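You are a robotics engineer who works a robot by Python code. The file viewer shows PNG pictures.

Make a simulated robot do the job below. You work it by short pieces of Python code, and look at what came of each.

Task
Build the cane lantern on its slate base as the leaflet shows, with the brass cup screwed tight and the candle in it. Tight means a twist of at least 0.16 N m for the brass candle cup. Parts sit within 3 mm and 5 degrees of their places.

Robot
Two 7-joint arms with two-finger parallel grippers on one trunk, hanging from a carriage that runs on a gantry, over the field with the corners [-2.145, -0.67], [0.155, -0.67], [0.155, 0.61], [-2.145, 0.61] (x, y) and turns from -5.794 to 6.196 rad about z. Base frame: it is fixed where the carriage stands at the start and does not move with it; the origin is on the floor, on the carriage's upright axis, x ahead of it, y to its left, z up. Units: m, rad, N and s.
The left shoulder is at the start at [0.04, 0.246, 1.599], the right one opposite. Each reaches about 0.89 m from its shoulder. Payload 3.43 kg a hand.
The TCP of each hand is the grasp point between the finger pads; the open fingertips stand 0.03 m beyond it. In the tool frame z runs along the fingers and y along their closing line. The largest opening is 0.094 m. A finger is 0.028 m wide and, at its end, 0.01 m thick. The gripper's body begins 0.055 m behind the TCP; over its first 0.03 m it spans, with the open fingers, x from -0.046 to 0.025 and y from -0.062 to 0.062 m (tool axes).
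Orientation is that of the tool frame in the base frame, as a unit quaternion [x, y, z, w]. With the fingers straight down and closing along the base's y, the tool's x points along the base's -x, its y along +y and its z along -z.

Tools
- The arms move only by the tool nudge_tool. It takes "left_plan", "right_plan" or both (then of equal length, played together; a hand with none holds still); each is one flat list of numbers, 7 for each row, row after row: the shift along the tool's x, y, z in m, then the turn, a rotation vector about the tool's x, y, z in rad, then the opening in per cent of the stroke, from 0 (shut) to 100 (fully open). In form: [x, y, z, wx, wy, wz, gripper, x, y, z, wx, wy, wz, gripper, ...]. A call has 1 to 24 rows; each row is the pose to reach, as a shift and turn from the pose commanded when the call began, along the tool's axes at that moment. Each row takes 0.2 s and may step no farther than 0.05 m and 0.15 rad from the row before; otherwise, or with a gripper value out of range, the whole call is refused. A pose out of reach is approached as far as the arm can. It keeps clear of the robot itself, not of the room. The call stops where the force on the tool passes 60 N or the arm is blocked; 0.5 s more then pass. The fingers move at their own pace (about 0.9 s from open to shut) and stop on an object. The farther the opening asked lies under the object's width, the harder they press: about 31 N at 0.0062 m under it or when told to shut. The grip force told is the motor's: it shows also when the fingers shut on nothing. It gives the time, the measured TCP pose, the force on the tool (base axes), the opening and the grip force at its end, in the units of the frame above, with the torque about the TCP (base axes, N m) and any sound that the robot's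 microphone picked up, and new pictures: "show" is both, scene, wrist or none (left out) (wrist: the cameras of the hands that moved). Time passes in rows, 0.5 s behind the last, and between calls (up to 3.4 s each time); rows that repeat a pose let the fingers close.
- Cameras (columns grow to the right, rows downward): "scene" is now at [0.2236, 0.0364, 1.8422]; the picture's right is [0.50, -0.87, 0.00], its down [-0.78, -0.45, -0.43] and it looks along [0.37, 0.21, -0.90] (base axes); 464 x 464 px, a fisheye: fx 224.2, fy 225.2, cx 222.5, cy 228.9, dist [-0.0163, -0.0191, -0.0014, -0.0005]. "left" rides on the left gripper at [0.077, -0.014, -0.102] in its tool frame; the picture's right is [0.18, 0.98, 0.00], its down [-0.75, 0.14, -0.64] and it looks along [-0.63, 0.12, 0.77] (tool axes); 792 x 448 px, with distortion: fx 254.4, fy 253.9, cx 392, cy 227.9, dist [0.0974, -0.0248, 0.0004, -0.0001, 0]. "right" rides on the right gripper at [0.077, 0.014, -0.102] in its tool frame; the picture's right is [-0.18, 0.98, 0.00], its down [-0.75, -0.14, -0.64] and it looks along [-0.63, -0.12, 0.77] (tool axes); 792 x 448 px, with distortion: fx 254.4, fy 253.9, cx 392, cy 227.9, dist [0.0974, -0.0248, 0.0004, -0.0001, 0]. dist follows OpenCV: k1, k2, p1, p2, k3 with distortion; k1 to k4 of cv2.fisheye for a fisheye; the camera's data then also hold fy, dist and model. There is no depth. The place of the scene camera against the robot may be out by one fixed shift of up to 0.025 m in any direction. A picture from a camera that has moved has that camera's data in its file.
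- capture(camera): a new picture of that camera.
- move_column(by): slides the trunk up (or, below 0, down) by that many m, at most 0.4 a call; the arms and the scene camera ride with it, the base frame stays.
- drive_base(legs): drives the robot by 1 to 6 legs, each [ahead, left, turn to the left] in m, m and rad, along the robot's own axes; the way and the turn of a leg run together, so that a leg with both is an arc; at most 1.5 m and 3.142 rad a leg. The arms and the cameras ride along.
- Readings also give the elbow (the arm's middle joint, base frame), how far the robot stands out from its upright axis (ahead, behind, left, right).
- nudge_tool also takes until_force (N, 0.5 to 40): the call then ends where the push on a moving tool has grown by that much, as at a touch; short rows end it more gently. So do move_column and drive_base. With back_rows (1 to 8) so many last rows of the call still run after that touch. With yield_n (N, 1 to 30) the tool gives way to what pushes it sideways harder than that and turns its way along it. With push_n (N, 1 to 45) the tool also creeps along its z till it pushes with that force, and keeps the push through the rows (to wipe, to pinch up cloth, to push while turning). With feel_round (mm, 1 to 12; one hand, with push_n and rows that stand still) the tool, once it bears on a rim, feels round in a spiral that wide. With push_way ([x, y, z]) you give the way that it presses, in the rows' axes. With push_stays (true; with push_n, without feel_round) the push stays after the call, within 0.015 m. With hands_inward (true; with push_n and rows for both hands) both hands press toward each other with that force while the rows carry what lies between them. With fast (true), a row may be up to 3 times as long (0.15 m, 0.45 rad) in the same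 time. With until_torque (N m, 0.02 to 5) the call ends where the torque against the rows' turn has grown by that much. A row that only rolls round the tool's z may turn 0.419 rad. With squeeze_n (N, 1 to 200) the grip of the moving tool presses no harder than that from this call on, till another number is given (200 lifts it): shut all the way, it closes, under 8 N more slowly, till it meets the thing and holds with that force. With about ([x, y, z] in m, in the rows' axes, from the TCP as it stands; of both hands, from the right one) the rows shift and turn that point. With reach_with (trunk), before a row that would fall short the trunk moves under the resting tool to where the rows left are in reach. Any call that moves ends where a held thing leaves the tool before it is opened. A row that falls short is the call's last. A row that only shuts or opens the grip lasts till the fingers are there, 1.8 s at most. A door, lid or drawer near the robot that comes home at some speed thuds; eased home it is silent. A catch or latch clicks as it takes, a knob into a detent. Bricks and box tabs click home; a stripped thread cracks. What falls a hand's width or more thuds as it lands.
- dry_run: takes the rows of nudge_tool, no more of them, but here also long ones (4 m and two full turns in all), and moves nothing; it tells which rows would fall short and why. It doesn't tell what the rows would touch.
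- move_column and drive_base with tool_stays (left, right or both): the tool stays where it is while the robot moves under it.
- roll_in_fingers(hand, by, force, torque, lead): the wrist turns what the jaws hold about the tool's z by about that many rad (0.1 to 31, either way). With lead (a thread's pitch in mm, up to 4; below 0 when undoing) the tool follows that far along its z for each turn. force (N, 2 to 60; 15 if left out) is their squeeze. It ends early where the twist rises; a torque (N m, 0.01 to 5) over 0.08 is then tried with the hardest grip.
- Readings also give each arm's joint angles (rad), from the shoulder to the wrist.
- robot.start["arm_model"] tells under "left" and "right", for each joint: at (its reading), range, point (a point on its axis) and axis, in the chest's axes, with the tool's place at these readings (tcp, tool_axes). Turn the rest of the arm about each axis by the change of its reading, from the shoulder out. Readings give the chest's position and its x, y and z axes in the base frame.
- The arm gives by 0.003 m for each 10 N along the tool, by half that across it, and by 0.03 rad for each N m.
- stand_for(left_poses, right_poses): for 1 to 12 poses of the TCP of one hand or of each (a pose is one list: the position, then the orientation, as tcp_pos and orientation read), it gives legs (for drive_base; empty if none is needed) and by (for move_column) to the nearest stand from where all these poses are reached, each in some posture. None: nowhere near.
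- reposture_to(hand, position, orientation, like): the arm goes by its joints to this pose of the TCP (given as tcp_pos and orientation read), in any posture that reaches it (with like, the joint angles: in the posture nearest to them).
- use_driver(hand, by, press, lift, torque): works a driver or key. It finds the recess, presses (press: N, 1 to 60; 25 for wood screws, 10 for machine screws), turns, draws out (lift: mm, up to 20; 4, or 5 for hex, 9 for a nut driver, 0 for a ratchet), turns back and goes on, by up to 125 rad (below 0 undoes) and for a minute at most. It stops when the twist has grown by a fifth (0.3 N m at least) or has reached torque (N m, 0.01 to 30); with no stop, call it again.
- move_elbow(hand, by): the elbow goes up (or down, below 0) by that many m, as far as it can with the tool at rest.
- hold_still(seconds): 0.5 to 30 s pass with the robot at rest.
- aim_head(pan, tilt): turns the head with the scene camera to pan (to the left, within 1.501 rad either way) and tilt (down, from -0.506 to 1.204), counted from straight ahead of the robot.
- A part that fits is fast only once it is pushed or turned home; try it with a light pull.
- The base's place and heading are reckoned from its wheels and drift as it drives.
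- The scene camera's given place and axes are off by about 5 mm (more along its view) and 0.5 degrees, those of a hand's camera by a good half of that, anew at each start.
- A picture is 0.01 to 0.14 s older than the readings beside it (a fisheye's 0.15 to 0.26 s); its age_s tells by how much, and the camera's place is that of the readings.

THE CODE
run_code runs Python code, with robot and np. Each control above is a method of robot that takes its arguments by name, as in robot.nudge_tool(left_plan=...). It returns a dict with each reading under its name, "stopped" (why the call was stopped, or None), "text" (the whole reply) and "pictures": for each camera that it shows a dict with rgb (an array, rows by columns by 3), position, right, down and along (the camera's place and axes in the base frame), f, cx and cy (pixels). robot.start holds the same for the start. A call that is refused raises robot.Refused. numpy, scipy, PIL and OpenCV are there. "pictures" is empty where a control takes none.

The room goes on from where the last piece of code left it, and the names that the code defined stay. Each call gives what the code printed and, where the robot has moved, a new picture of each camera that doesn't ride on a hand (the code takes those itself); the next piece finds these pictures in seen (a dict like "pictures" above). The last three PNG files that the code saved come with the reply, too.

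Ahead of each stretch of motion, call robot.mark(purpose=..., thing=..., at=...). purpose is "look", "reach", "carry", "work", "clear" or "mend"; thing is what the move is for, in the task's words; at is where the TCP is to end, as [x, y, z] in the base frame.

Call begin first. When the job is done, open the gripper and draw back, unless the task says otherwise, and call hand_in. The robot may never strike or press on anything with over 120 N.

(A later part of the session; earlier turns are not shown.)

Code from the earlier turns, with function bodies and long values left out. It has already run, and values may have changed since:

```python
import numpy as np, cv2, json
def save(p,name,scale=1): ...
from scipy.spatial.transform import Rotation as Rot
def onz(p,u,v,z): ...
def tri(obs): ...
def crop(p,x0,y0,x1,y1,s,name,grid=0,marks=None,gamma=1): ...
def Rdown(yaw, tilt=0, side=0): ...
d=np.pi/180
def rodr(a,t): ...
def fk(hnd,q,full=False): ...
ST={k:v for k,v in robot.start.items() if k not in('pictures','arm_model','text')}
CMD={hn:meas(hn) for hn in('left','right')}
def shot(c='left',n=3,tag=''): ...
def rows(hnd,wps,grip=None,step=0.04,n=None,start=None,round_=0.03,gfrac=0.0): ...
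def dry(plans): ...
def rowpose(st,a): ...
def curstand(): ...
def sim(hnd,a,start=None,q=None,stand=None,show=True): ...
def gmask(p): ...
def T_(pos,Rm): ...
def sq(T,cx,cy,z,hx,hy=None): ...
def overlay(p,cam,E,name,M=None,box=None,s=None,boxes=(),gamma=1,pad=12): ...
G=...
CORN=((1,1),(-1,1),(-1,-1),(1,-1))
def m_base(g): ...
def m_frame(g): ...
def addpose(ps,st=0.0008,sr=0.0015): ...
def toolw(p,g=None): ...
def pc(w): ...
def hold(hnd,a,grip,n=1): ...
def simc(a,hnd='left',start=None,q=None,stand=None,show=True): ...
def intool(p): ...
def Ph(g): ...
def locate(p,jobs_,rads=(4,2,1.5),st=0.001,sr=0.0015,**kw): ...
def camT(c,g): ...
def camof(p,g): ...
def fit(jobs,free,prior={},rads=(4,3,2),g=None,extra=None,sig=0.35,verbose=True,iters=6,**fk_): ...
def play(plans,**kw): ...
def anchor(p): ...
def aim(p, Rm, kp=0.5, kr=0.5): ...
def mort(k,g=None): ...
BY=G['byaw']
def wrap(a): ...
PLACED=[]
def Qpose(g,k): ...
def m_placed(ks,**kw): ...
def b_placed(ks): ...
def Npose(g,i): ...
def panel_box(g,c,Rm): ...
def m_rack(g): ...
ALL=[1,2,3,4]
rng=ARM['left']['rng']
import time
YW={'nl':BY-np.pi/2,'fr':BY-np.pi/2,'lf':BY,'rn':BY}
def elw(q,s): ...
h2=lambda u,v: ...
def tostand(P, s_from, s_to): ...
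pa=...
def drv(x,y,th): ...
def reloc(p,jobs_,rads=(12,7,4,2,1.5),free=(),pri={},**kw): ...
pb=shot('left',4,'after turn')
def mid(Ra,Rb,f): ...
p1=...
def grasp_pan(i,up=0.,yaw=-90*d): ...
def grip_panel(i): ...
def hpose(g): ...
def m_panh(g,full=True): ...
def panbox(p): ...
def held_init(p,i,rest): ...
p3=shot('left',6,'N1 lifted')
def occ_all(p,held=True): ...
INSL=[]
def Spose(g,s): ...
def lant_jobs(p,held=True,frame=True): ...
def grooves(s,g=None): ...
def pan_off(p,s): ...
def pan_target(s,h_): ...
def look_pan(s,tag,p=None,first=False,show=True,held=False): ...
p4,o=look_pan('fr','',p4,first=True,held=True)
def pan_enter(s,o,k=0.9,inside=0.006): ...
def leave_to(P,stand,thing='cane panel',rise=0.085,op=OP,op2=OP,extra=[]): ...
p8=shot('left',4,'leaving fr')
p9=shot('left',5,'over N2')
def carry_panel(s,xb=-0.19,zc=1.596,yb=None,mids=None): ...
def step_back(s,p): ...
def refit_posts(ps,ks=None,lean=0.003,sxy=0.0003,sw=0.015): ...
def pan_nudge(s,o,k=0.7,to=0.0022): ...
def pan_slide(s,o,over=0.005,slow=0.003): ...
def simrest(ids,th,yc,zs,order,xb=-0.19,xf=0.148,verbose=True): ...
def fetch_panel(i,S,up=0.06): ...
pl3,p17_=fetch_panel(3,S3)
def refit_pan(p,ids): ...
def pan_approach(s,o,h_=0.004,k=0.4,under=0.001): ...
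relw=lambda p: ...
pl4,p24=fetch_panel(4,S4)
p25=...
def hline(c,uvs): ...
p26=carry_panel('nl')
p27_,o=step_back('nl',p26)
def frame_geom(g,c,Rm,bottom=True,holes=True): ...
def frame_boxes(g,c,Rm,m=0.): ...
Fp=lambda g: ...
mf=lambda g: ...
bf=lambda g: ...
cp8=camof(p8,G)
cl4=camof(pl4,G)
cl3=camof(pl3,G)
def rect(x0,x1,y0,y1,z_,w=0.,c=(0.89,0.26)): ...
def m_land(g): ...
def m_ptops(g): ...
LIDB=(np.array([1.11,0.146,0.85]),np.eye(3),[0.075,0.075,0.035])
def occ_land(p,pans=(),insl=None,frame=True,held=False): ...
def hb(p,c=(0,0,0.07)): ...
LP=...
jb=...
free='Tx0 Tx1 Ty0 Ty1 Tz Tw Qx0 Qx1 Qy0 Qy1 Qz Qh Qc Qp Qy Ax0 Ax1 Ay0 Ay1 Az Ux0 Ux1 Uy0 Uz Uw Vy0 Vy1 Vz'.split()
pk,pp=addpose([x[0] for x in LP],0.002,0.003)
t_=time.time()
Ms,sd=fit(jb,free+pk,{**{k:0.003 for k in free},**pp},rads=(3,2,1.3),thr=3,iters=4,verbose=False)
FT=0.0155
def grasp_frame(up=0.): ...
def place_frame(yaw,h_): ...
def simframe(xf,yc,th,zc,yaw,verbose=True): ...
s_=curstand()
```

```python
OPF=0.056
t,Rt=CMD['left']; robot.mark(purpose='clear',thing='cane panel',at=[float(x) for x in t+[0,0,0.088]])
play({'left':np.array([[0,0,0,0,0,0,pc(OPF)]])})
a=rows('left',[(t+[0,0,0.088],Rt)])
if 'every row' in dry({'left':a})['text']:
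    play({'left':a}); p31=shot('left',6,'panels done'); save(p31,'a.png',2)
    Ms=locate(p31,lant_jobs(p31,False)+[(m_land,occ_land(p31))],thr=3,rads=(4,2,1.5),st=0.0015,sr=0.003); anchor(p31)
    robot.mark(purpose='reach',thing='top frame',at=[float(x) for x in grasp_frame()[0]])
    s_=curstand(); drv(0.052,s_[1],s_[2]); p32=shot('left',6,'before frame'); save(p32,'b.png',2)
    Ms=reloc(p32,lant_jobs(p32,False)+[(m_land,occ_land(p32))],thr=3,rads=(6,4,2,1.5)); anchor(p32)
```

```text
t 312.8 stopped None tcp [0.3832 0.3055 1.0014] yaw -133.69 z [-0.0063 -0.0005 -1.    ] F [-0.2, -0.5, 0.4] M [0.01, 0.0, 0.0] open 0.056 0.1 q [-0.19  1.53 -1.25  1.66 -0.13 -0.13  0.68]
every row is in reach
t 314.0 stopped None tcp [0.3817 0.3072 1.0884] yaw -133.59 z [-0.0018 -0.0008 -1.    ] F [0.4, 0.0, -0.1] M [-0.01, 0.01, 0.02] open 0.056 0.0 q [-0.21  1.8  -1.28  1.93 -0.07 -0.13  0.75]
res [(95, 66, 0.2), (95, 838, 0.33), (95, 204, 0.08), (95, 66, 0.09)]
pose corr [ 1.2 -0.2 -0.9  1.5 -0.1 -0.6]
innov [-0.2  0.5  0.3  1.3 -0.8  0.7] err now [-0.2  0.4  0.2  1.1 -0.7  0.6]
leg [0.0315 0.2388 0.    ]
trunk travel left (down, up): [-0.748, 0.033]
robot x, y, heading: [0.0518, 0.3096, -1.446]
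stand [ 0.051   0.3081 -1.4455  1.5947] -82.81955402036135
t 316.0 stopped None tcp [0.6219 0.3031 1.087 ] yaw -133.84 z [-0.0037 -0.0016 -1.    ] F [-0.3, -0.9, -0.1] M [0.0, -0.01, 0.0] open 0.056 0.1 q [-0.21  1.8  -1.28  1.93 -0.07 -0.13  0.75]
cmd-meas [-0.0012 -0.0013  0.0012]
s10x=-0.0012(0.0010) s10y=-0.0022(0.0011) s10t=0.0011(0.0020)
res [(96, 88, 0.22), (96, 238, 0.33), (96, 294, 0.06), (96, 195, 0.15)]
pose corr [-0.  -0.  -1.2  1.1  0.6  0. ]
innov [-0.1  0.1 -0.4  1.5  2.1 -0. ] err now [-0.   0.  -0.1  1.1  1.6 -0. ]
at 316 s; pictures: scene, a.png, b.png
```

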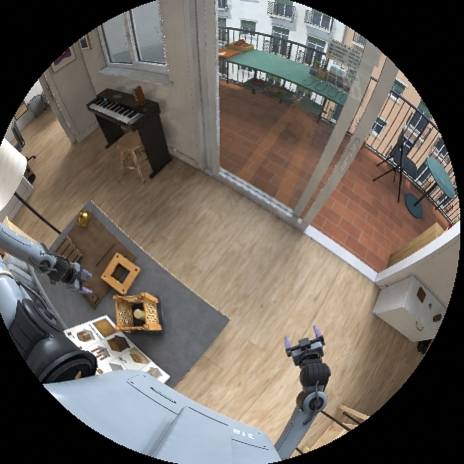

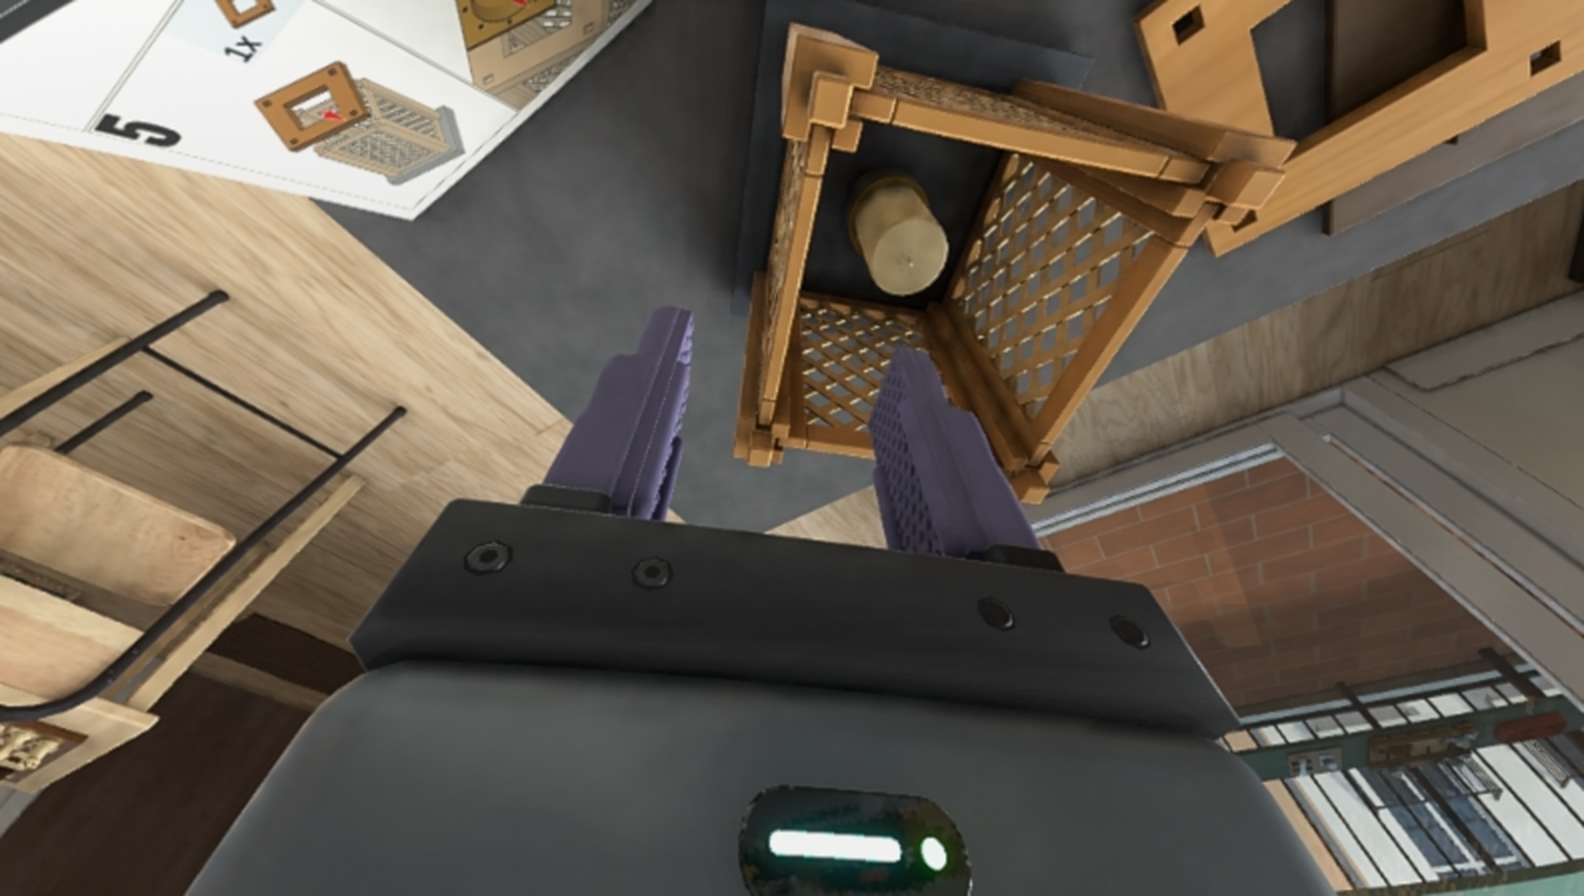

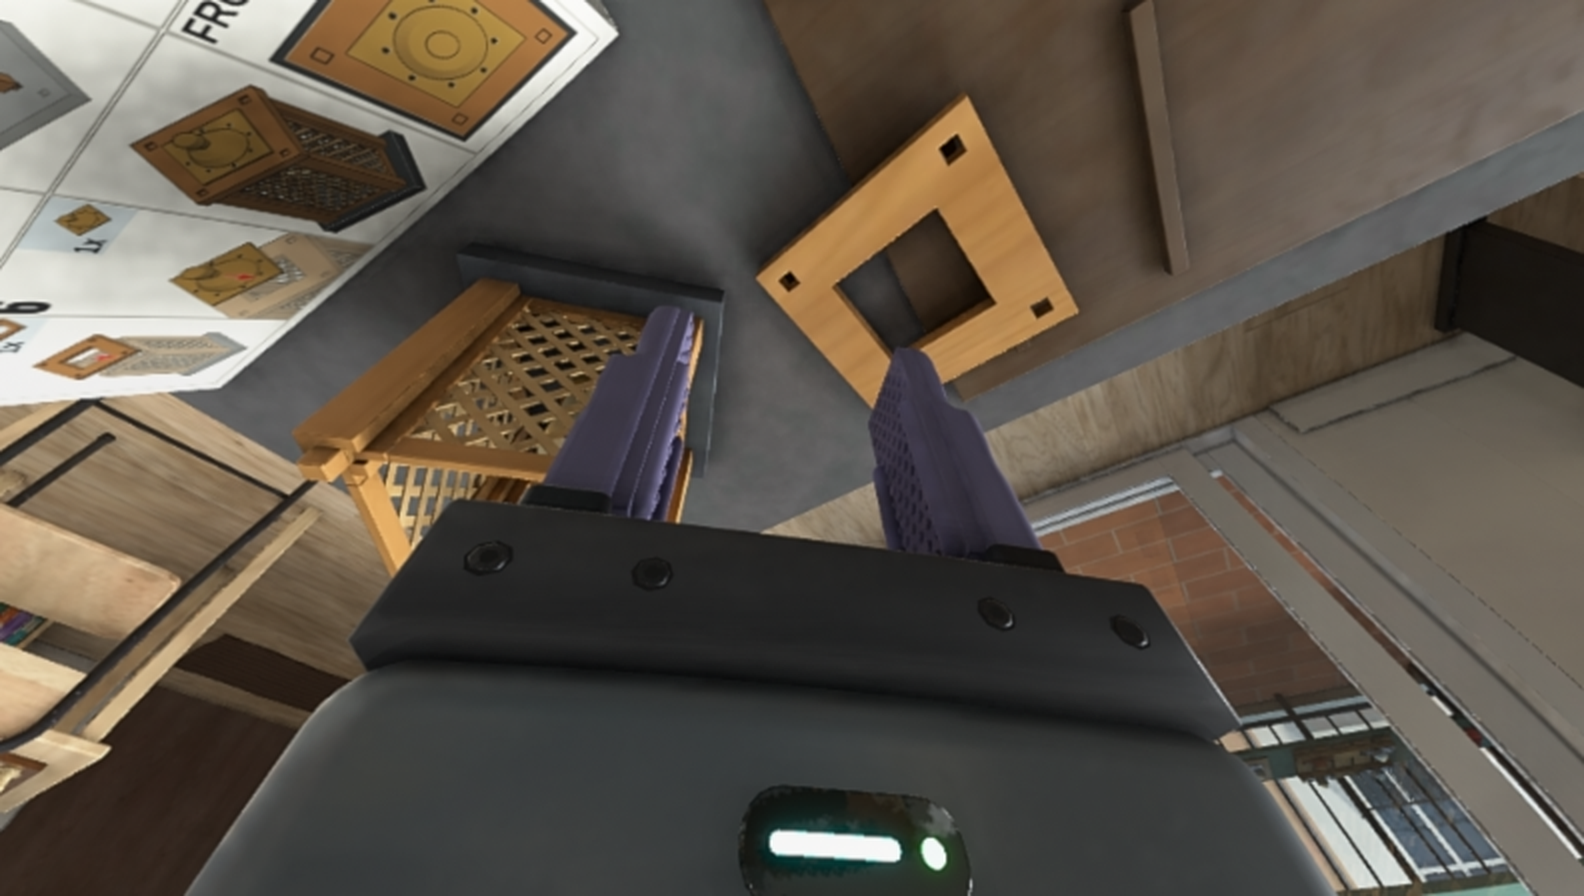

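```python
Ms=refit_posts([(p31,False),(p32,False)]); overlay(p31,camof(p31,G),m_placed(PLACED)(G),'b.png',Ms[1],boxes=occ_all(p31,False)(G),gamma=0.8); anchor(p32)
a=rows('left',[grasp_frame(0.075),grasp_frame(0.035)],round_=0.03); Q=simc(a)
if 'every row' in dry({'left':a})['text']:
    play({'left':a}); p33=shot('left',6,'over frame')
    Ms=locate(p33,[(mf,bf),(m_land,occ_land(p33))],thr=3,rads=(6,4,2,1.5),st=0.0015,sr=0.003); anchor(p33)
    overlay(p33,camof(p33,G),mf(G),'a.png',Ms[0],box=(0,0,792,448),s=2,boxes=bf(G),gamma=0.8); print(toolw(p33)[0]-grasp_frame(0.035)[0])
```

```text
far x 0.06(0.14) y -0.20(0.14) w 23.92(2.84) rx -0.34(1.24) ry -2.20(1.23) top [-0.32 -0.14]
right x 0.13(0.18) y -0.08(0.22) w 3.20(9.21) rx -2.11(1.66) ry 1.00(1.41) top [0.3  0.28]
near x 0.16(0.20) y -0.40(0.21) w 17.84(5.47) rx -0.91(1.57) ry 1.57(1.25) top [ 0.43 -0.25]
left x 0.05(0.13) y 0.16(0.11) w 6.36(3.40) rx 1.53(1.03) ry 1.19(1.01) top [ 0.25 -0.1 ]
innov [ 0.4  0.2 -0.2  0.5  2.8 -0.5] err now [ 0.2  0.1 -0.1  0.4  2.3 -0.3]
[-0.2   1.77 -1.27  1.89 -0.1  -0.13  0.81] err 0.0000 elbow [0.64 0.33 1.63] tcp [0.627 0.295 1.078] leaf 0.184 
[-0.17  1.7  -1.24  1.81 -0.15 -0.14  0.93] err 0.0000 elbow [0.64 0.33 1.61] tcp [0.639 0.282 1.057] leaf 0.181 
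[-0.15  1.62 -1.21  1.72 -0.2  -0.14  1.04] err 0.0000 elbow [0.64 0.33 1.58] tcp [0.65  0.268 1.036] leaf 0.180 
[-0.12  1.55 -1.18  1.63 -0.25 -0.14  1.14] err 0.0000 elbow [0.64 0.33 1.56] tcp [0.662 0.255 1.015] leaf 0.179 
[-0.09  1.47 -1.15  1.52 -0.3  -0.14  1.23] err 0.0000 elbow [0.63 0.33 1.53] tcp [0.674 0.241 0.994] leaf 0.179 
[-0.06  1.39 -1.12  1.41 -0.35 -0.14  1.31] err 0.0000 elbow [0.63 0.33 1.5 ] tcp [0.686 0.228 0.974] leaf 0.181 
[-0.02  1.3  -1.1   1.29 -0.4  -0.14  1.38] err 0.0000 elbow [0.62 0.33 1.48] tcp [0.698 0.214 0.953] leaf 0.184 
[ 0.03  1.17 -1.09  1.1  -0.42 -0.11  1.37] err 0.0000 elbow [0.6  0.32 1.44] tcp [0.707 0.207 0.92 ] leaf 0.178 
[ 0.05  1.11 -1.1   0.99 -0.42 -0.08  1.33] err 0.0000 elbow [0.59 0.31 1.42] tcp [0.709 0.207 0.902] leaf 0.171 
every row is in reach
t 318.2 stopped None tcp [0.7077 0.2081 0.9045] yaw -82.11 z [ 0.1331 -0.0021 -0.9911] F [-0.3, 0.2, -0.5] M [0.02, -0.02, -0.02] open 0.056 0.1 q [ 0.04  1.11 -1.08  1.01 -0.42 -0.08  1.33]
res [(97, 404, 0.13), (97, 89, 0.18)]
pose corr [ 0.3  1.2  0.8  1.1  2.  -1.2]
innov [-0.8  0.5  1.6 -1.2  6.3  2.4] err now [-0.4  0.3  1.1 -1.   5.2  1.8]
[-0.0008  0.0005  0.0016]
at 318 s; pictures: scene, b.png, a.png
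```

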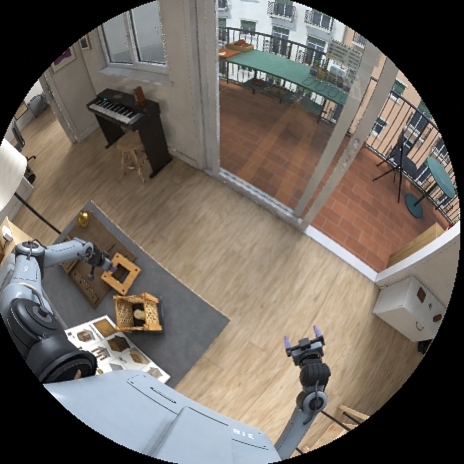

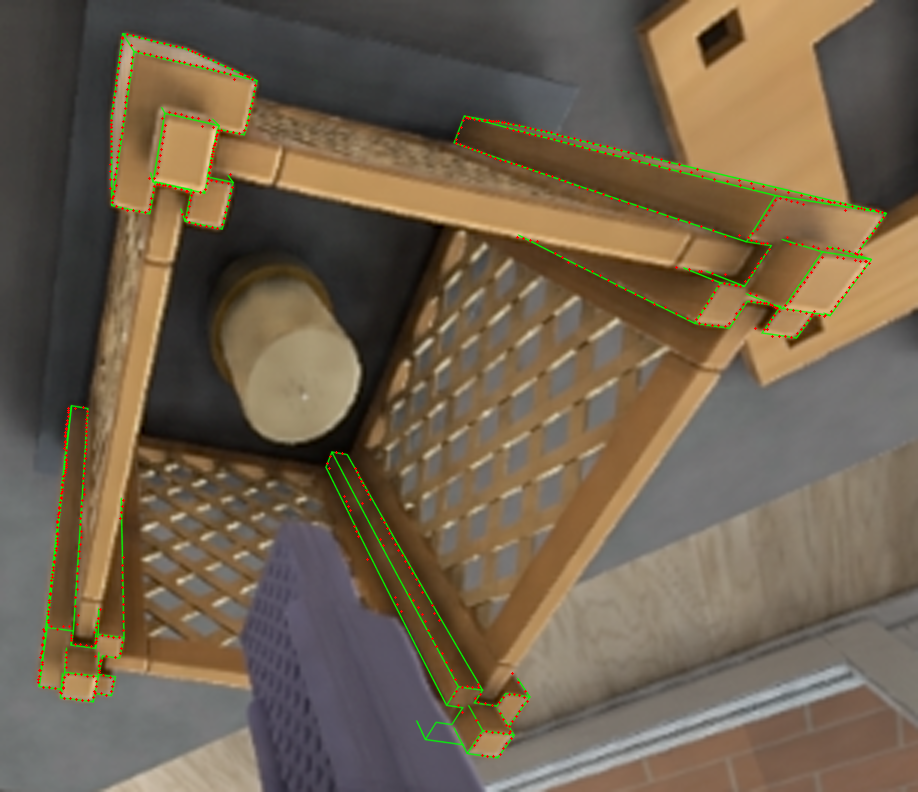

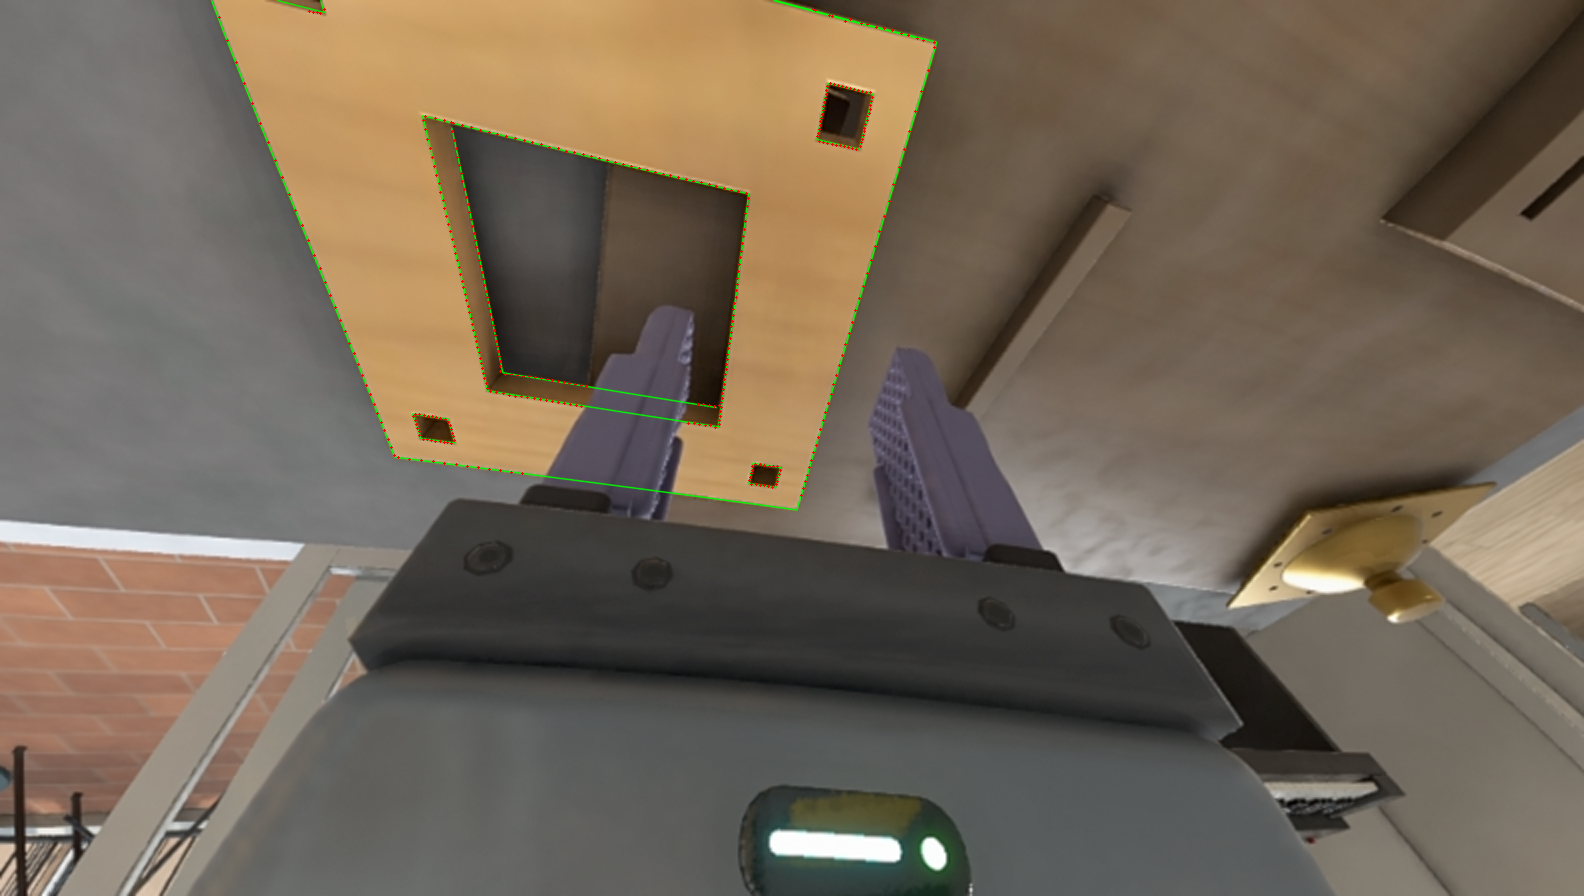

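```python
g_=aim(*grasp_frame(),0.5,0.5); a=hold('left',rows('left',[g_],step=0.015),0)
if 'every row' in dry({'left':a})['text']:
    play({'left':a}); p34=shot('left',6,'frame held')
RF0=Rdown(-90*d).as_matrix().T
def fpose(g): return Ph(g),Rot.from_rotvec([g['hrx'],g['hry'],g['hrz']]).as_matrix()@RF0
m_frh=lambda g:frame_geom(g,*fpose(g)); b_frh=lambda g:frame_boxes(g,*fpose(g))
def fit_frame(p,rads=(4,2,1.5,1.2)):
    q=intool(p); q['mask']=gmask(p)
    Ms,sd=fit([(q,m_frh,b_frh)],['hx','hy','hz','hrx','hry','hrz'],{'hx':0.003,'hy':0.002,'hz':0.003,'hrx':0.03,'hry':0.03,'hrz':0.02},rads=rads,thr=3); return Ms[0]
G.update(hx=0.,hy=-0.059,hz=FT,hrx=0.,hry=0.,hrz=0.)
M=fit_frame(p34,(7,4,2,1.5,1.2)); overlay(p34,camT('left',G),m_frh(G),'a.png',M,box=(0,0,792,448),s=2,boxes=b_frh(G),gamma=0.8)
```

```text
every row is in reach
t 320.7 stopped None tcp [0.7148 0.2077 0.8661] yaw -82.50 z [ 0.1412  0.0037 -0.99  ] F [0.3, 0.0, -0.7] M [-0.01, -0.1, 0.01] open 0.0371 30.9 q [ 0.11  0.95 -1.11  0.73 -0.42 -0.    1.23]
hx=-0.0011(0.0000) hy=-0.0588(0.0000) hz=0.0143(0.0001) hrx=-0.0013(0.0012) hry=-0.0056(0.0007) hrz=-0.0012(0.0004)
res [(1098, 337, 0.15)]
at 321 s; pictures: scene, a.png
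```

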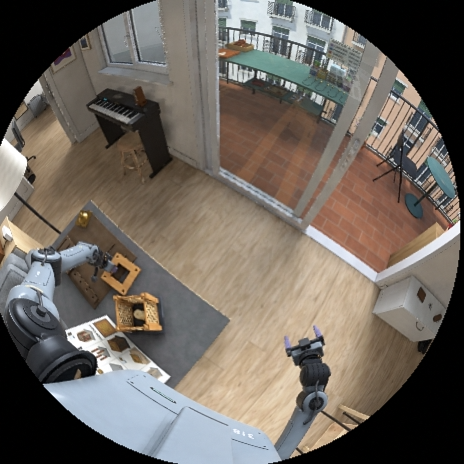

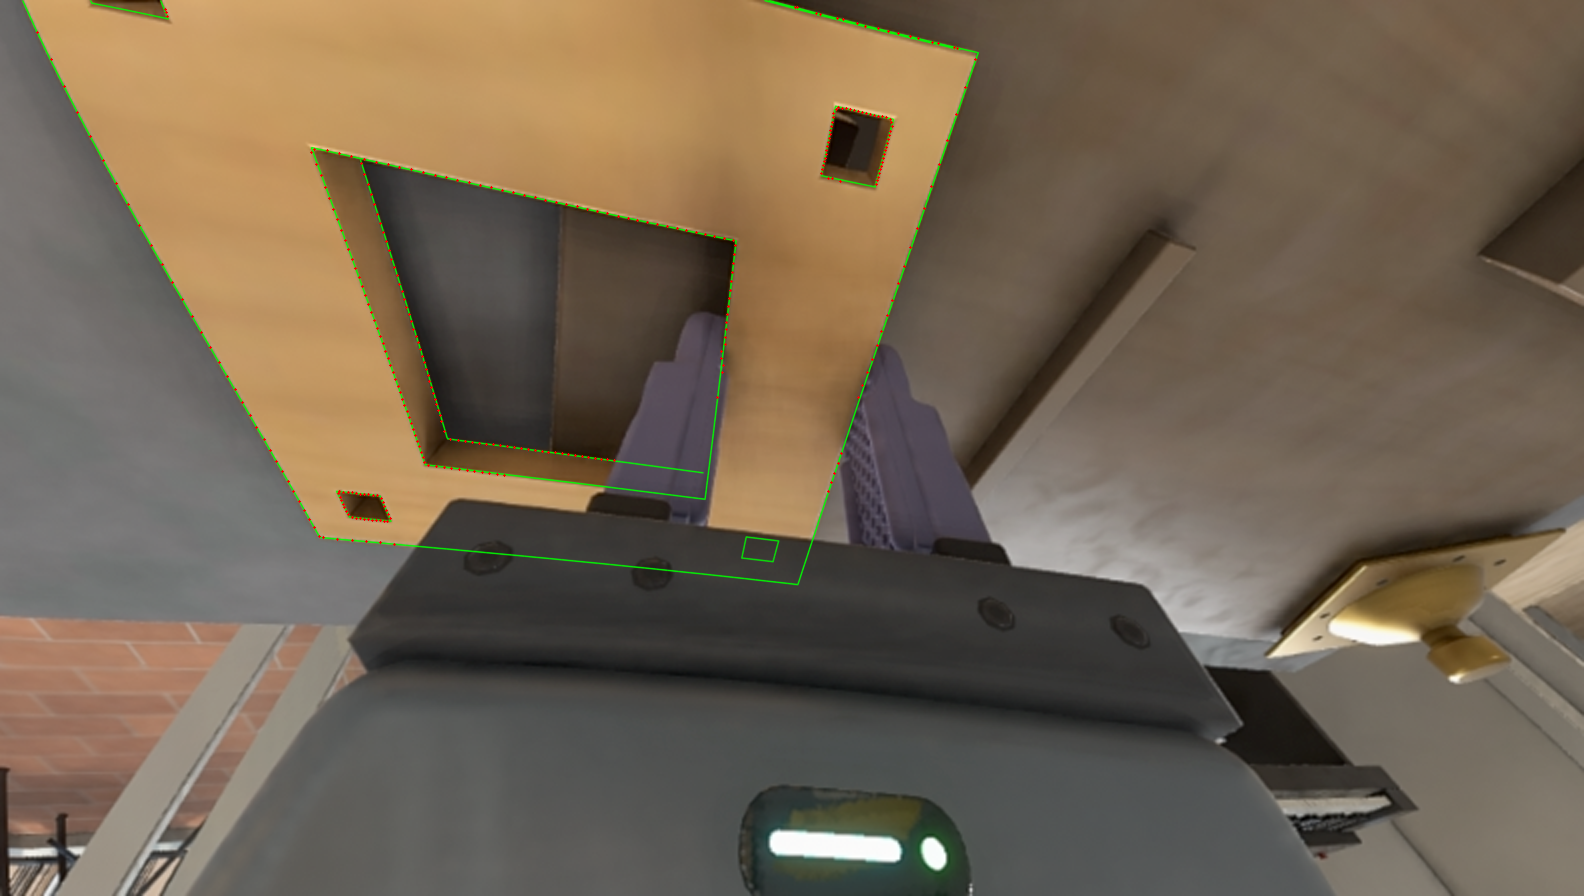

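```python
def tenons(g=None):
    g=g or G; return {k:Qpose(g,k)[0]+Qpose(g,k)[1][:,2]*(g['pL']+g['ptl']) for k in PLACED}
def frame_goal():
    Tn=tenons(); c=np.mean(list(Tn.values()),0); w=np.mean([wrap(np.arctan2(*(Tn[k]-c)[1::-1])-np.arctan2(*(mort(k)-[G['bx'],G['by'],0])[1::-1])) for k in PLACED]); return c,w
def frame_target(h_):
    # h_: frame's underside above the tenon tops
    c,w=frame_goal(); Rw=Rot.from_matrix(rodr([0,0,1],YW['fr']+np.pi/2+w)@fpose(G)[1].T); return c+[0,0,h_+G['ft']]-Rw.apply(Ph(G)),Rw
print(frame_goal())
t,Rt=CMD['left']; H=frame_target(0.028); w1=(t-Rt.apply([0,0,0.04]),Rt); R2=mid(Rt,H[1],0.85); w2=(np.array([0.66,0.215,1.09])-R2.apply(Ph(G)*[1,1,0]),R2)
a=rows('left',[w1,w2,H],round_=0.04,step=0.035); Q=simc(a,show=False)
for r_ in a:
    P_,R_=rowpose(CMD['left'],r_); c,Rm=fpose(G); pts=np.concatenate([np.linspace(*e,12) for e in sq(T_(P_+R_.apply(c),R_.as_matrix()@Rm),0,0,-0.012,0.078)])
    loc=(pts-[G['bx'],G['by'],0])@rodr([0,0,1],BY); dd=np.maximum(np.abs(loc)-[0.073,0.073,1.027],0); print(P_.round(3),'clear %.3f'%np.linalg.norm(dd,axis=1).min())
dry({'left':a})
```

```text
(array([0.4256, 0.2643, 1.0269]), np.float64(0.0005511374280768866))
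[0.712 0.207 0.884] clear 0.043
[0.709 0.206 0.916] clear 0.042
[0.709 0.201 0.949] clear 0.050
[0.709 0.197 0.981] clear 0.056
[0.708 0.192 1.014] clear 0.060
[0.708 0.188 1.046] clear 0.061
[0.708 0.183 1.078] clear 0.064
[0.681 0.187 1.09 ] clear 0.048
[0.648 0.192 1.089] clear 0.034
[0.616 0.198 1.087] clear 0.032
[0.583 0.204 1.086] clear 0.031
[0.55  0.21  1.085] clear 0.030
[0.518 0.216 1.083] clear 0.030
[0.485 0.222 1.082] clear 0.029
[0.469 0.225 1.081] clear 0.029
every row is in reach
at 321 s; pictures: scene
```

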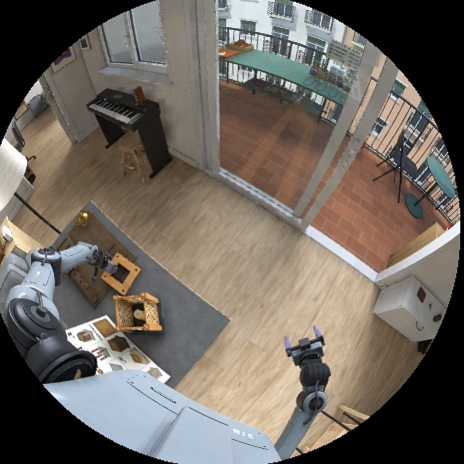

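```python
robot.mark(purpose='carry',thing='top frame',at=[float(x) for x in frame_target(-0.011)[0]])
w2=(np.array([0.645,0.22,1.085])-H[1].apply(Ph(G)*[1,1,0]),H[1])
a=rows('left',[w1,w2],round_=0.03,step=0.035)
if 'every row' in dry({'left':a})['text']:
    play({'left':a}); p35_=shot('left',6,'frame lifted'); M=fit_frame(p35_,(7,4,2,1.5,1.2)); overlay(p35_,camT('left',G),m_frh(G),'a.png',M,box=(0,0,792,448),s=2,boxes=b_frh(G),gamma=0.8)
```

```text
every row is in reach
t 323.0 stopped None tcp [0.688  0.1812 1.0861] yaw -133.33 z [ 0.0055  0.0024 -1.    ] F [0.2, -1.2, -2.0] M [-0.04, -0.05, -0.01] open 0.0371 30.6 q [ 0.05  1.65 -1.06  1.65 -0.56  0.    0.73]
hx=-0.0011(0.0000) hy=-0.0587(0.0000) hz=0.0144(0.0001) hrx=-0.0005(0.0014) hry=-0.0058(0.0007) hrz=-0.0016(0.0004)
res [(1099, 320, 0.23)]
at 323 s; pictures: scene, a.png
```

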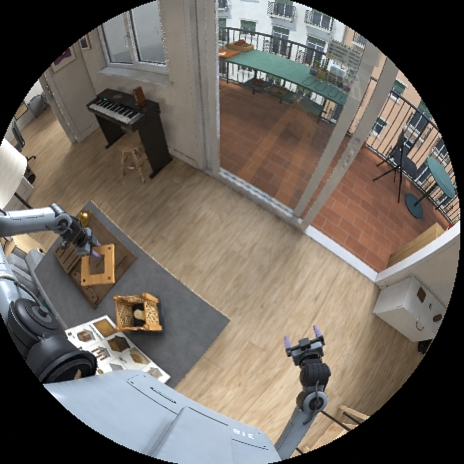

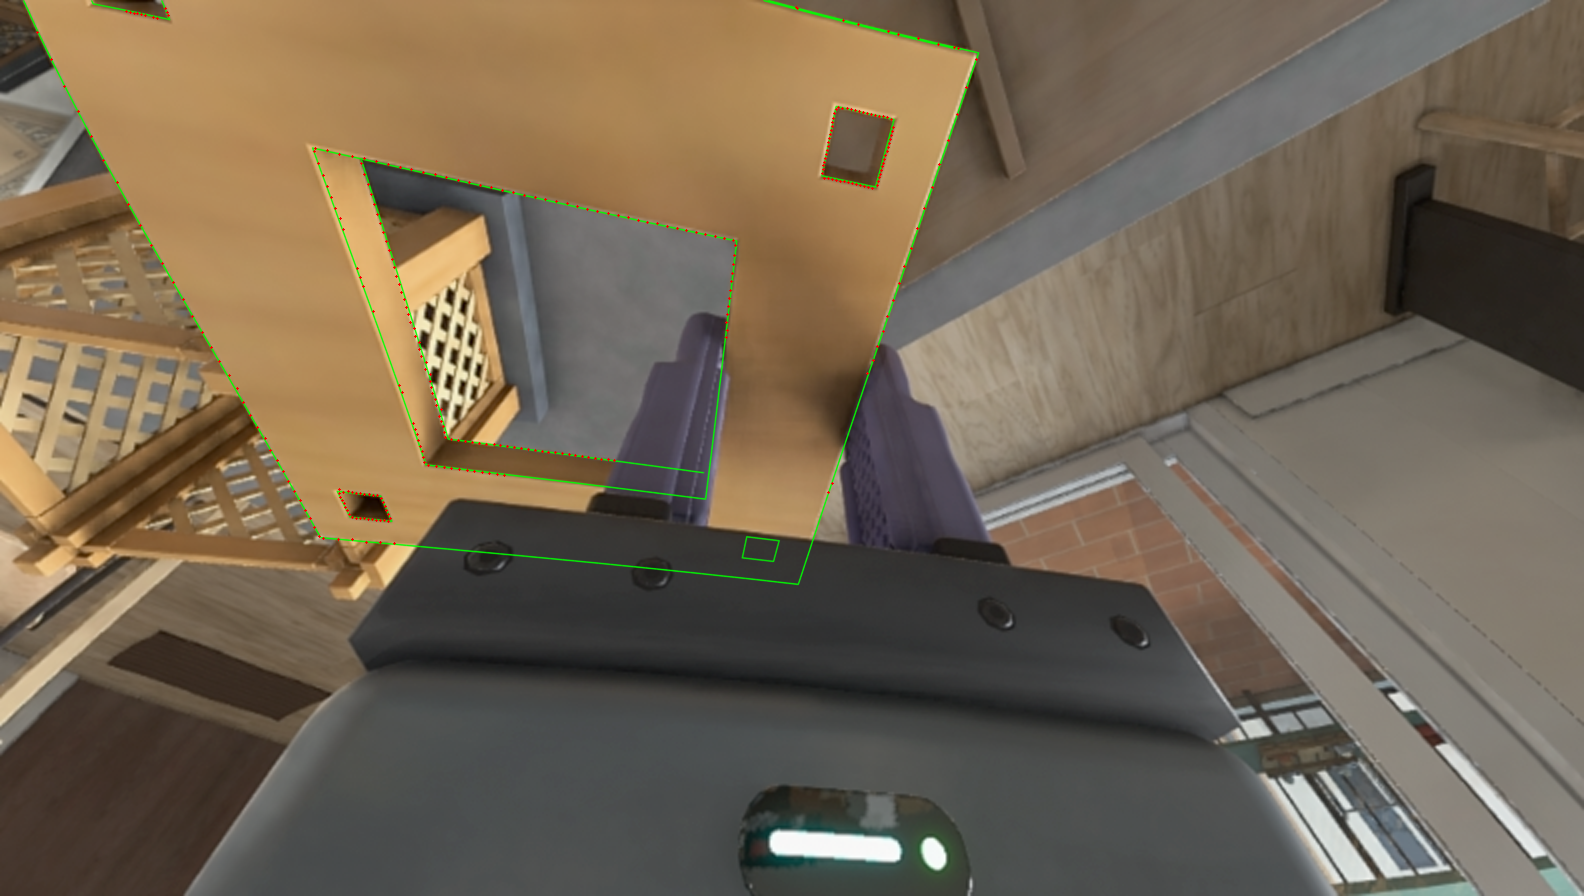

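```python
def frbox(p,m=0.002):
    def f(g): t,Rt=toolw(p,g); c,Rm=fpose(g); return frame_boxes(g,t+Rt.apply(c),Rt.as_matrix()@Rm,m)
    return f
G.update(Bx0=0.7055,Bx1=0.7153)
m_rail1=lambda g:rect(g['Bx0'],g['Bx1'],g['Ay0'],g['Ay1'],g['Az'],g['Tw'])
def fr_jobs(p):
    oc=occ_land(p,frame=False,held=frbox(p)); oc2=lambda g:b_placed(PLACED)(g)+[panel_box(g,*Spose(g,s)) for s in INSL]+frbox(p)(g)
    return [(m_base,oc2),(m_placed(PLACED),oc2),(m_land,oc),(m_rail1,oc)]
pk,pp=addpose([p35_],0.0015,0.003)
Ms,sd=fit([(p35_,)+j for j in fr_jobs(p35_)],pk+['Bx0','Bx1'],{**pp,'Bx0':0.002,'Bx1':0.002},rads=(4,2,1.5),thr=3); anchor(p35_)
H=aim(*frame_target(0.012),0.4,0.4); t,Rt=CMD['left']
a=rows('left',[(H[0]+[0.02,-0.004,0.014],H[1]),H],round_=0.02,step=0.035)
def frame_off(p):
    t,Rt=toolw(p); c,Rm=fpose(G); c=t+Rt.apply(c); Rm=Rt.as_matrix()@Rm; Tn=tenons(); hs_=[c+Rm@[a_*G['hs'],b_*G['hs'],-G['ft']] for a_,b_ in CORN]; D={}
    for k,v in Tn.items(): D[k]=min(hs_,key=lambda h_:np.linalg.norm(h_-v))-v
    m=np.mean(list(D.values()),0); c0=np.mean(list(Tn.values()),0); w=np.mean([np.cross(Tn[k]-c0,D[k]-m)[2]/np.sum((Tn[k]-c0)[:2]**2) for k in D])
    print('hole-tenon mm',{k:(v*1000).round(1).tolist() for k,v in D.items()},'mean',(m*1000).round(2),'yaw mrad %.1f'%(w*1000)); return m,w,D
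def look_frame(tag,rads=(3,2,1.5,1.2)):
    p=shot('left',6,tag); M=fit_frame(p,(2,1.5)); jb=fr_jobs(p); Ms=locate(p,jb,thr=3,rads=rads,st=0.0015,sr=0.003); anchor(p)
    E=m_base(G)+m_placed(PLACED)(G)+m_land(G)+m_rail1(G)
    overlay(p,camof(p,G),E,'a.png',np.concatenate(Ms),box=(0,0,792,300),s=2,boxes=jb[1][1](G),gamma=0.7)
    overlay(p,camof(p,G),m_placed(PLACED)(G),'b.png',None,box=(400,40,460,105),s=14,boxes=frbox(p,0)(G)+b_placed(PLACED)(G),gamma=0.7); crop(p,400,40,460,105,14,'c.png',gamma=0.7)
    return (p,)+frame_off(p)
if 'every row' in dry({'left':a})['text']:
    play({'left':a}); p36,m,w,D=look_frame('frame over',(5,3,2,1.5))
```

```text
Bx0=0.7055(0.0020) Bx1=0.7153(0.0020)
res [(99, 43, 0.35), (99, 377, 0.24), (99, 80, 0.32)]
innov [-0.8  1.5  1.6 -3.8 -3.5  2.9] err now [-0.5  0.9  1.1 -3.  -2.9  2.4]
every row is in reach
t 325.1 stopped None tcp [0.4705 0.2266 1.0634] yaw -133.74 z [ 0.0039  0.006  -1.    ] F [0.4, 0.6, -1.7] M [-0.05, -0.06, 0.01] open 0.0371 30.6 q [-0.04  1.52 -1.15  2.14 -0.46 -0.58  0.92]
hx=-0.0012(0.0000) hy=-0.0587(0.0000) hz=0.0146(0.0001) hrx=0.0029(0.0014) hry=-0.0047(0.0008) hrz=0.0006(0.0004)
res [(1100, 336, 0.37)]
res [(100, 122, 0.14), (100, 41, 0.63), (100, 30, 0.17)]
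pose corr [ 1.4  1.7 -0.8 -1.  -1.4  1.7]
innov [ 0.5  2.4 -1.8  0.4 -1.6 -1.1] err now [ 0.4  1.4 -1.2  0.3 -1.2  0.8]
hole-tenon mm {'far': [1.2, 1.9, 9.5], 'right': [0.2, 1.8, 9.1], 'near': [0.4, 2.7, 9.6], 'left': [0.9, 2.2, 10.0]} mean [0.68 2.16 9.55] yaw mrad -4.2
at 325 s; pictures: scene, a.png, b.png, c.png
```

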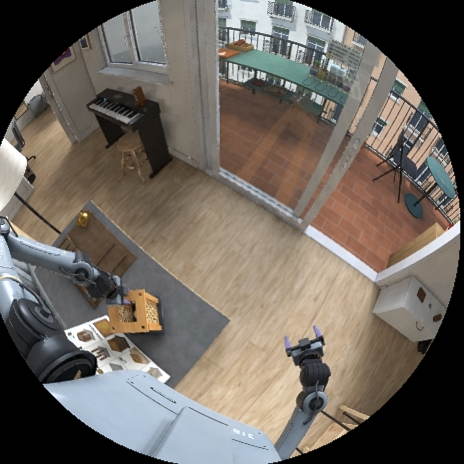

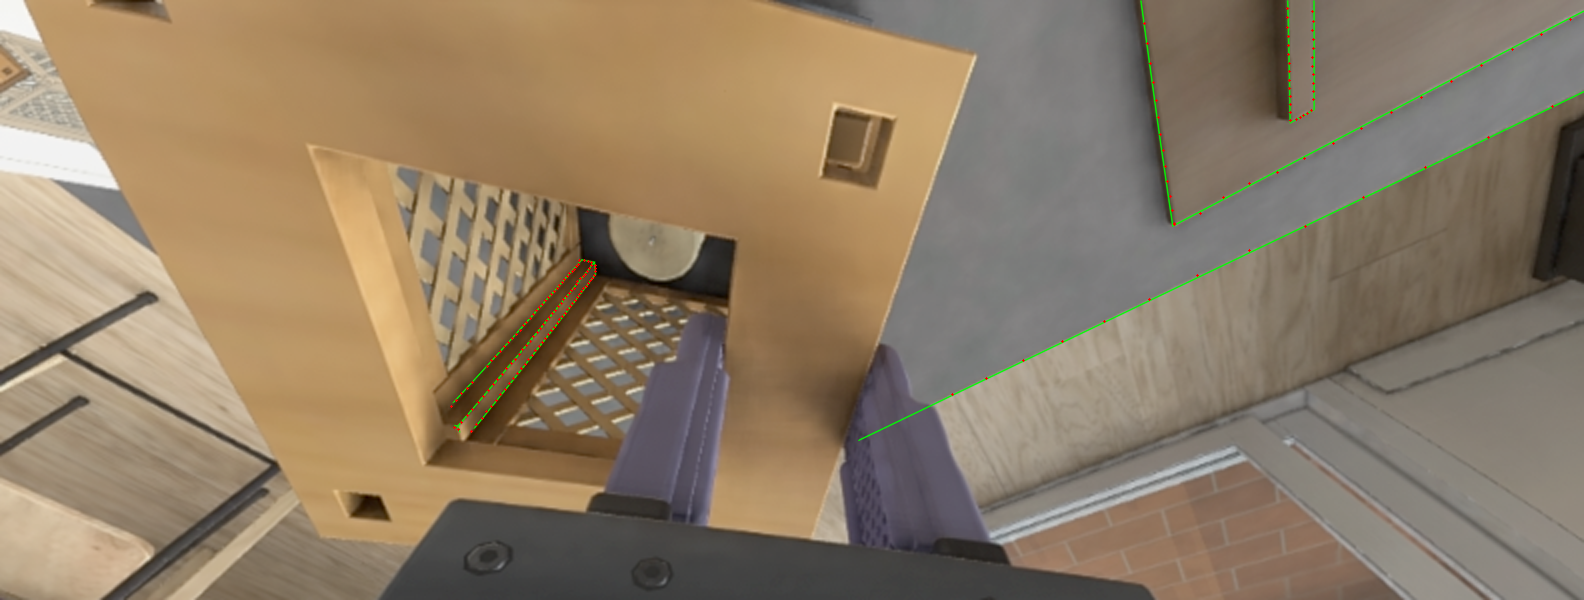

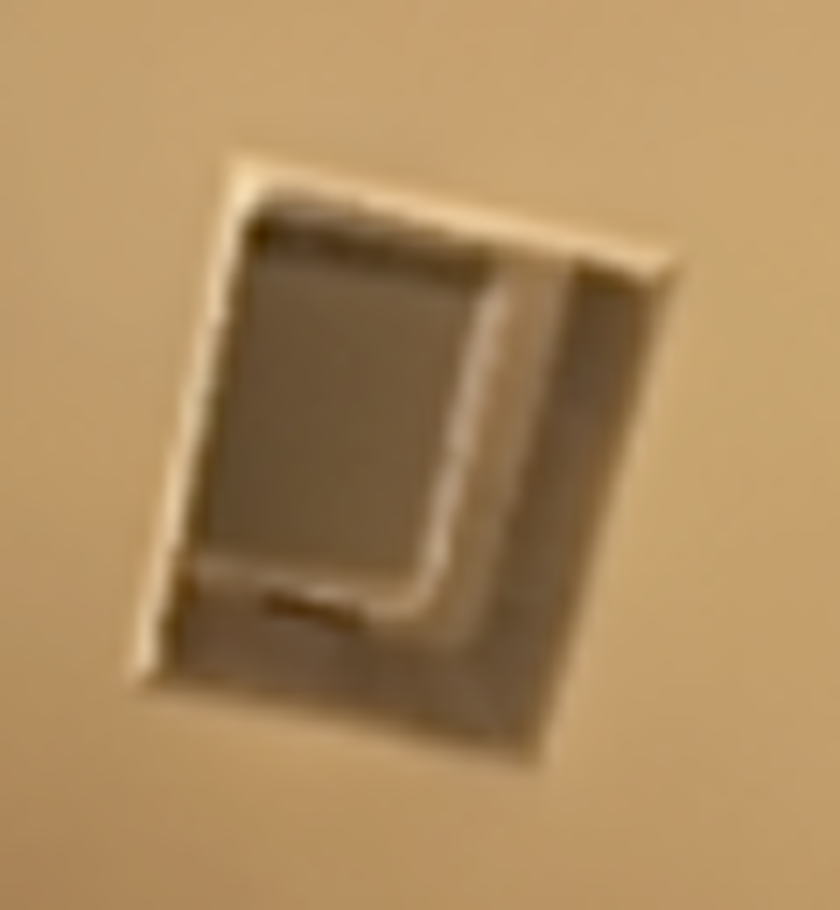

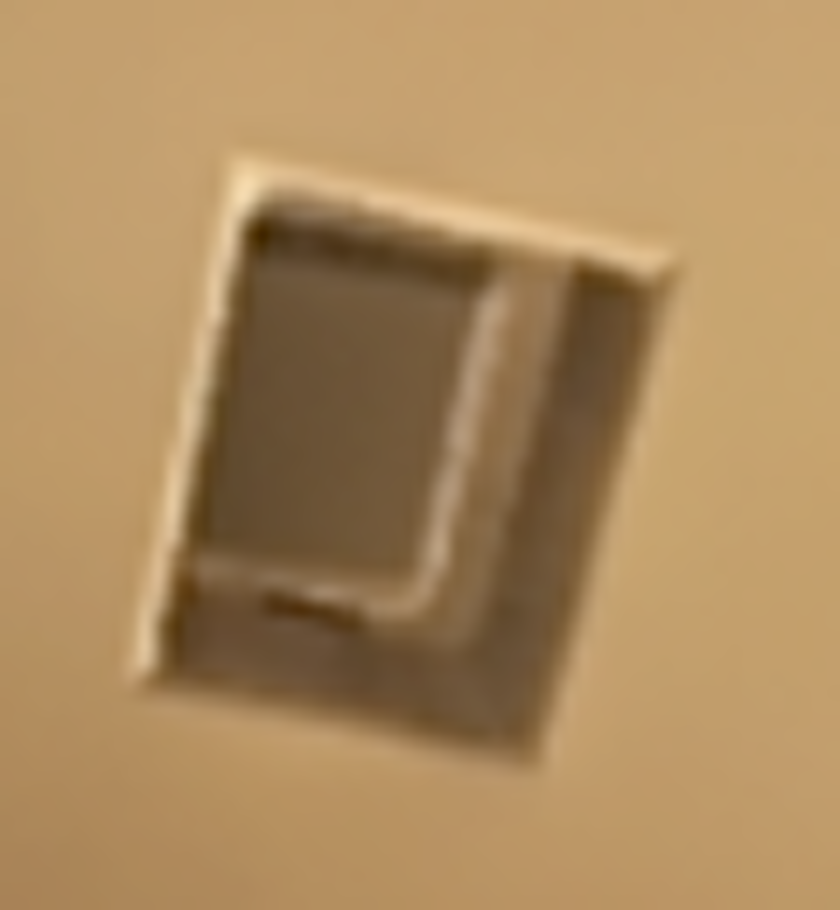

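```python
G.update(hx=-0.0011,hy=-0.05875,hz=0.01435,hrx=-0.0007,hry=-0.0057,hrz=-0.0014)
def m_ten(g,half=0.0047):
    P_,Rm=Qpose(g,'far'); return sq(T_(P_,Rm),0,0,g['pL']+g['ptl']-0.0003,half)
def hole_occ(p,m=0.0005):
    # the frame round the near hole, as four boxes, so that one sees through the hole
    def f(g):
        t,Rt=toolw(p,g); c,Rm=fpose(g); c=t+Rt.apply(c); Rm=Rt.as_matrix()@Rm; tn=tenons(g)['far']
        h0=min([c+Rm@[a_*g['hs'],b_*g['hs'],-g['ft']/2] for a_,b_ in CORN],key=lambda v:np.linalg.norm(v-tn)); r_=g['fw']-m+0.01
        return [(h0+Rm@[sx*r_,0,0],Rm,[0.01,0.03,g['ft']/2]) for sx in(-1,1)]+[(h0+Rm@[0,sy*r_,0],Rm,[0.03,0.01,g['ft']/2]) for sy in(-1,1)]
    return f
def look_frame(tag,rads=(3,2,1.5,1.2),p=None):
    p=p or shot('left',6,tag); jb=fr_jobs(p); Ms=locate(p,jb,thr=3,rads=rads,st=0.0015,sr=0.003); frame_off(p)
    t,Rt=toolw(p); c,Rm=fpose(G); T=T_(t+Rt.apply(c),Rt.as_matrix()@Rm); Eh=sum([sq(T,a_*G['hs'],b_*G['hs'],z_,G['fw']) for a_,b_ in CORN for z_ in(0,-G['ft'])],[])
    overlay(p,camof(p,G),m_ten(G)+Eh,'b.png',None,box=(400,40,460,105),s=14,gamma=0.7)
    Ms=locate(p,jb+[(m_ten,hole_occ(p))],thr=2,rads=(2,1.5),st=0.0015,sr=0.003); anchor(p)
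    overlay(p,camof(p,G),m_ten(G),'c.png',Ms[-1],box=(400,40,460,105),s=14,gamma=0.7)
    return (p,)+frame_off(p)
p36,m,w,D=look_frame('',p=p36)
```

```text
res [(100, 121, 0.14), (100, 40, 0.58), (100, 30, 0.17)]
pose corr [ 1.4  1.7 -0.8 -0.9 -1.4  1.8]
hole-tenon mm {'far': [1.3, 2.2, 9.9], 'right': [0.5, 1.9, 9.7], 'near': [0.5, 2.6, 9.8], 'left': [0.8, 2.3, 10.0]} mean [0.78 2.23 9.83] yaw mrad -2.2
res [(100, 124, 0.13), (100, 41, 0.77), (100, 30, 0.17), (100, 20, 0.13)]
pose corr [ 2.   1.4 -0.5 -0.2 -0.3  0.6]
innov [ 0.8  1.2 -1.   1.1 -0.1 -0.4] err now [ 0.6  0.9 -0.8  1.  -0.   0.2]
hole-tenon mm {'far': [1.7, 2.0, 10.1], 'right': [0.8, 1.8, 9.9], 'near': [0.9, 2.6, 10.1], 'left': [1.4, 2.2, 10.3]} mean [ 1.21  2.12 10.12] yaw mrad -3.4
at 325 s; pictures: b.png, c.png
```

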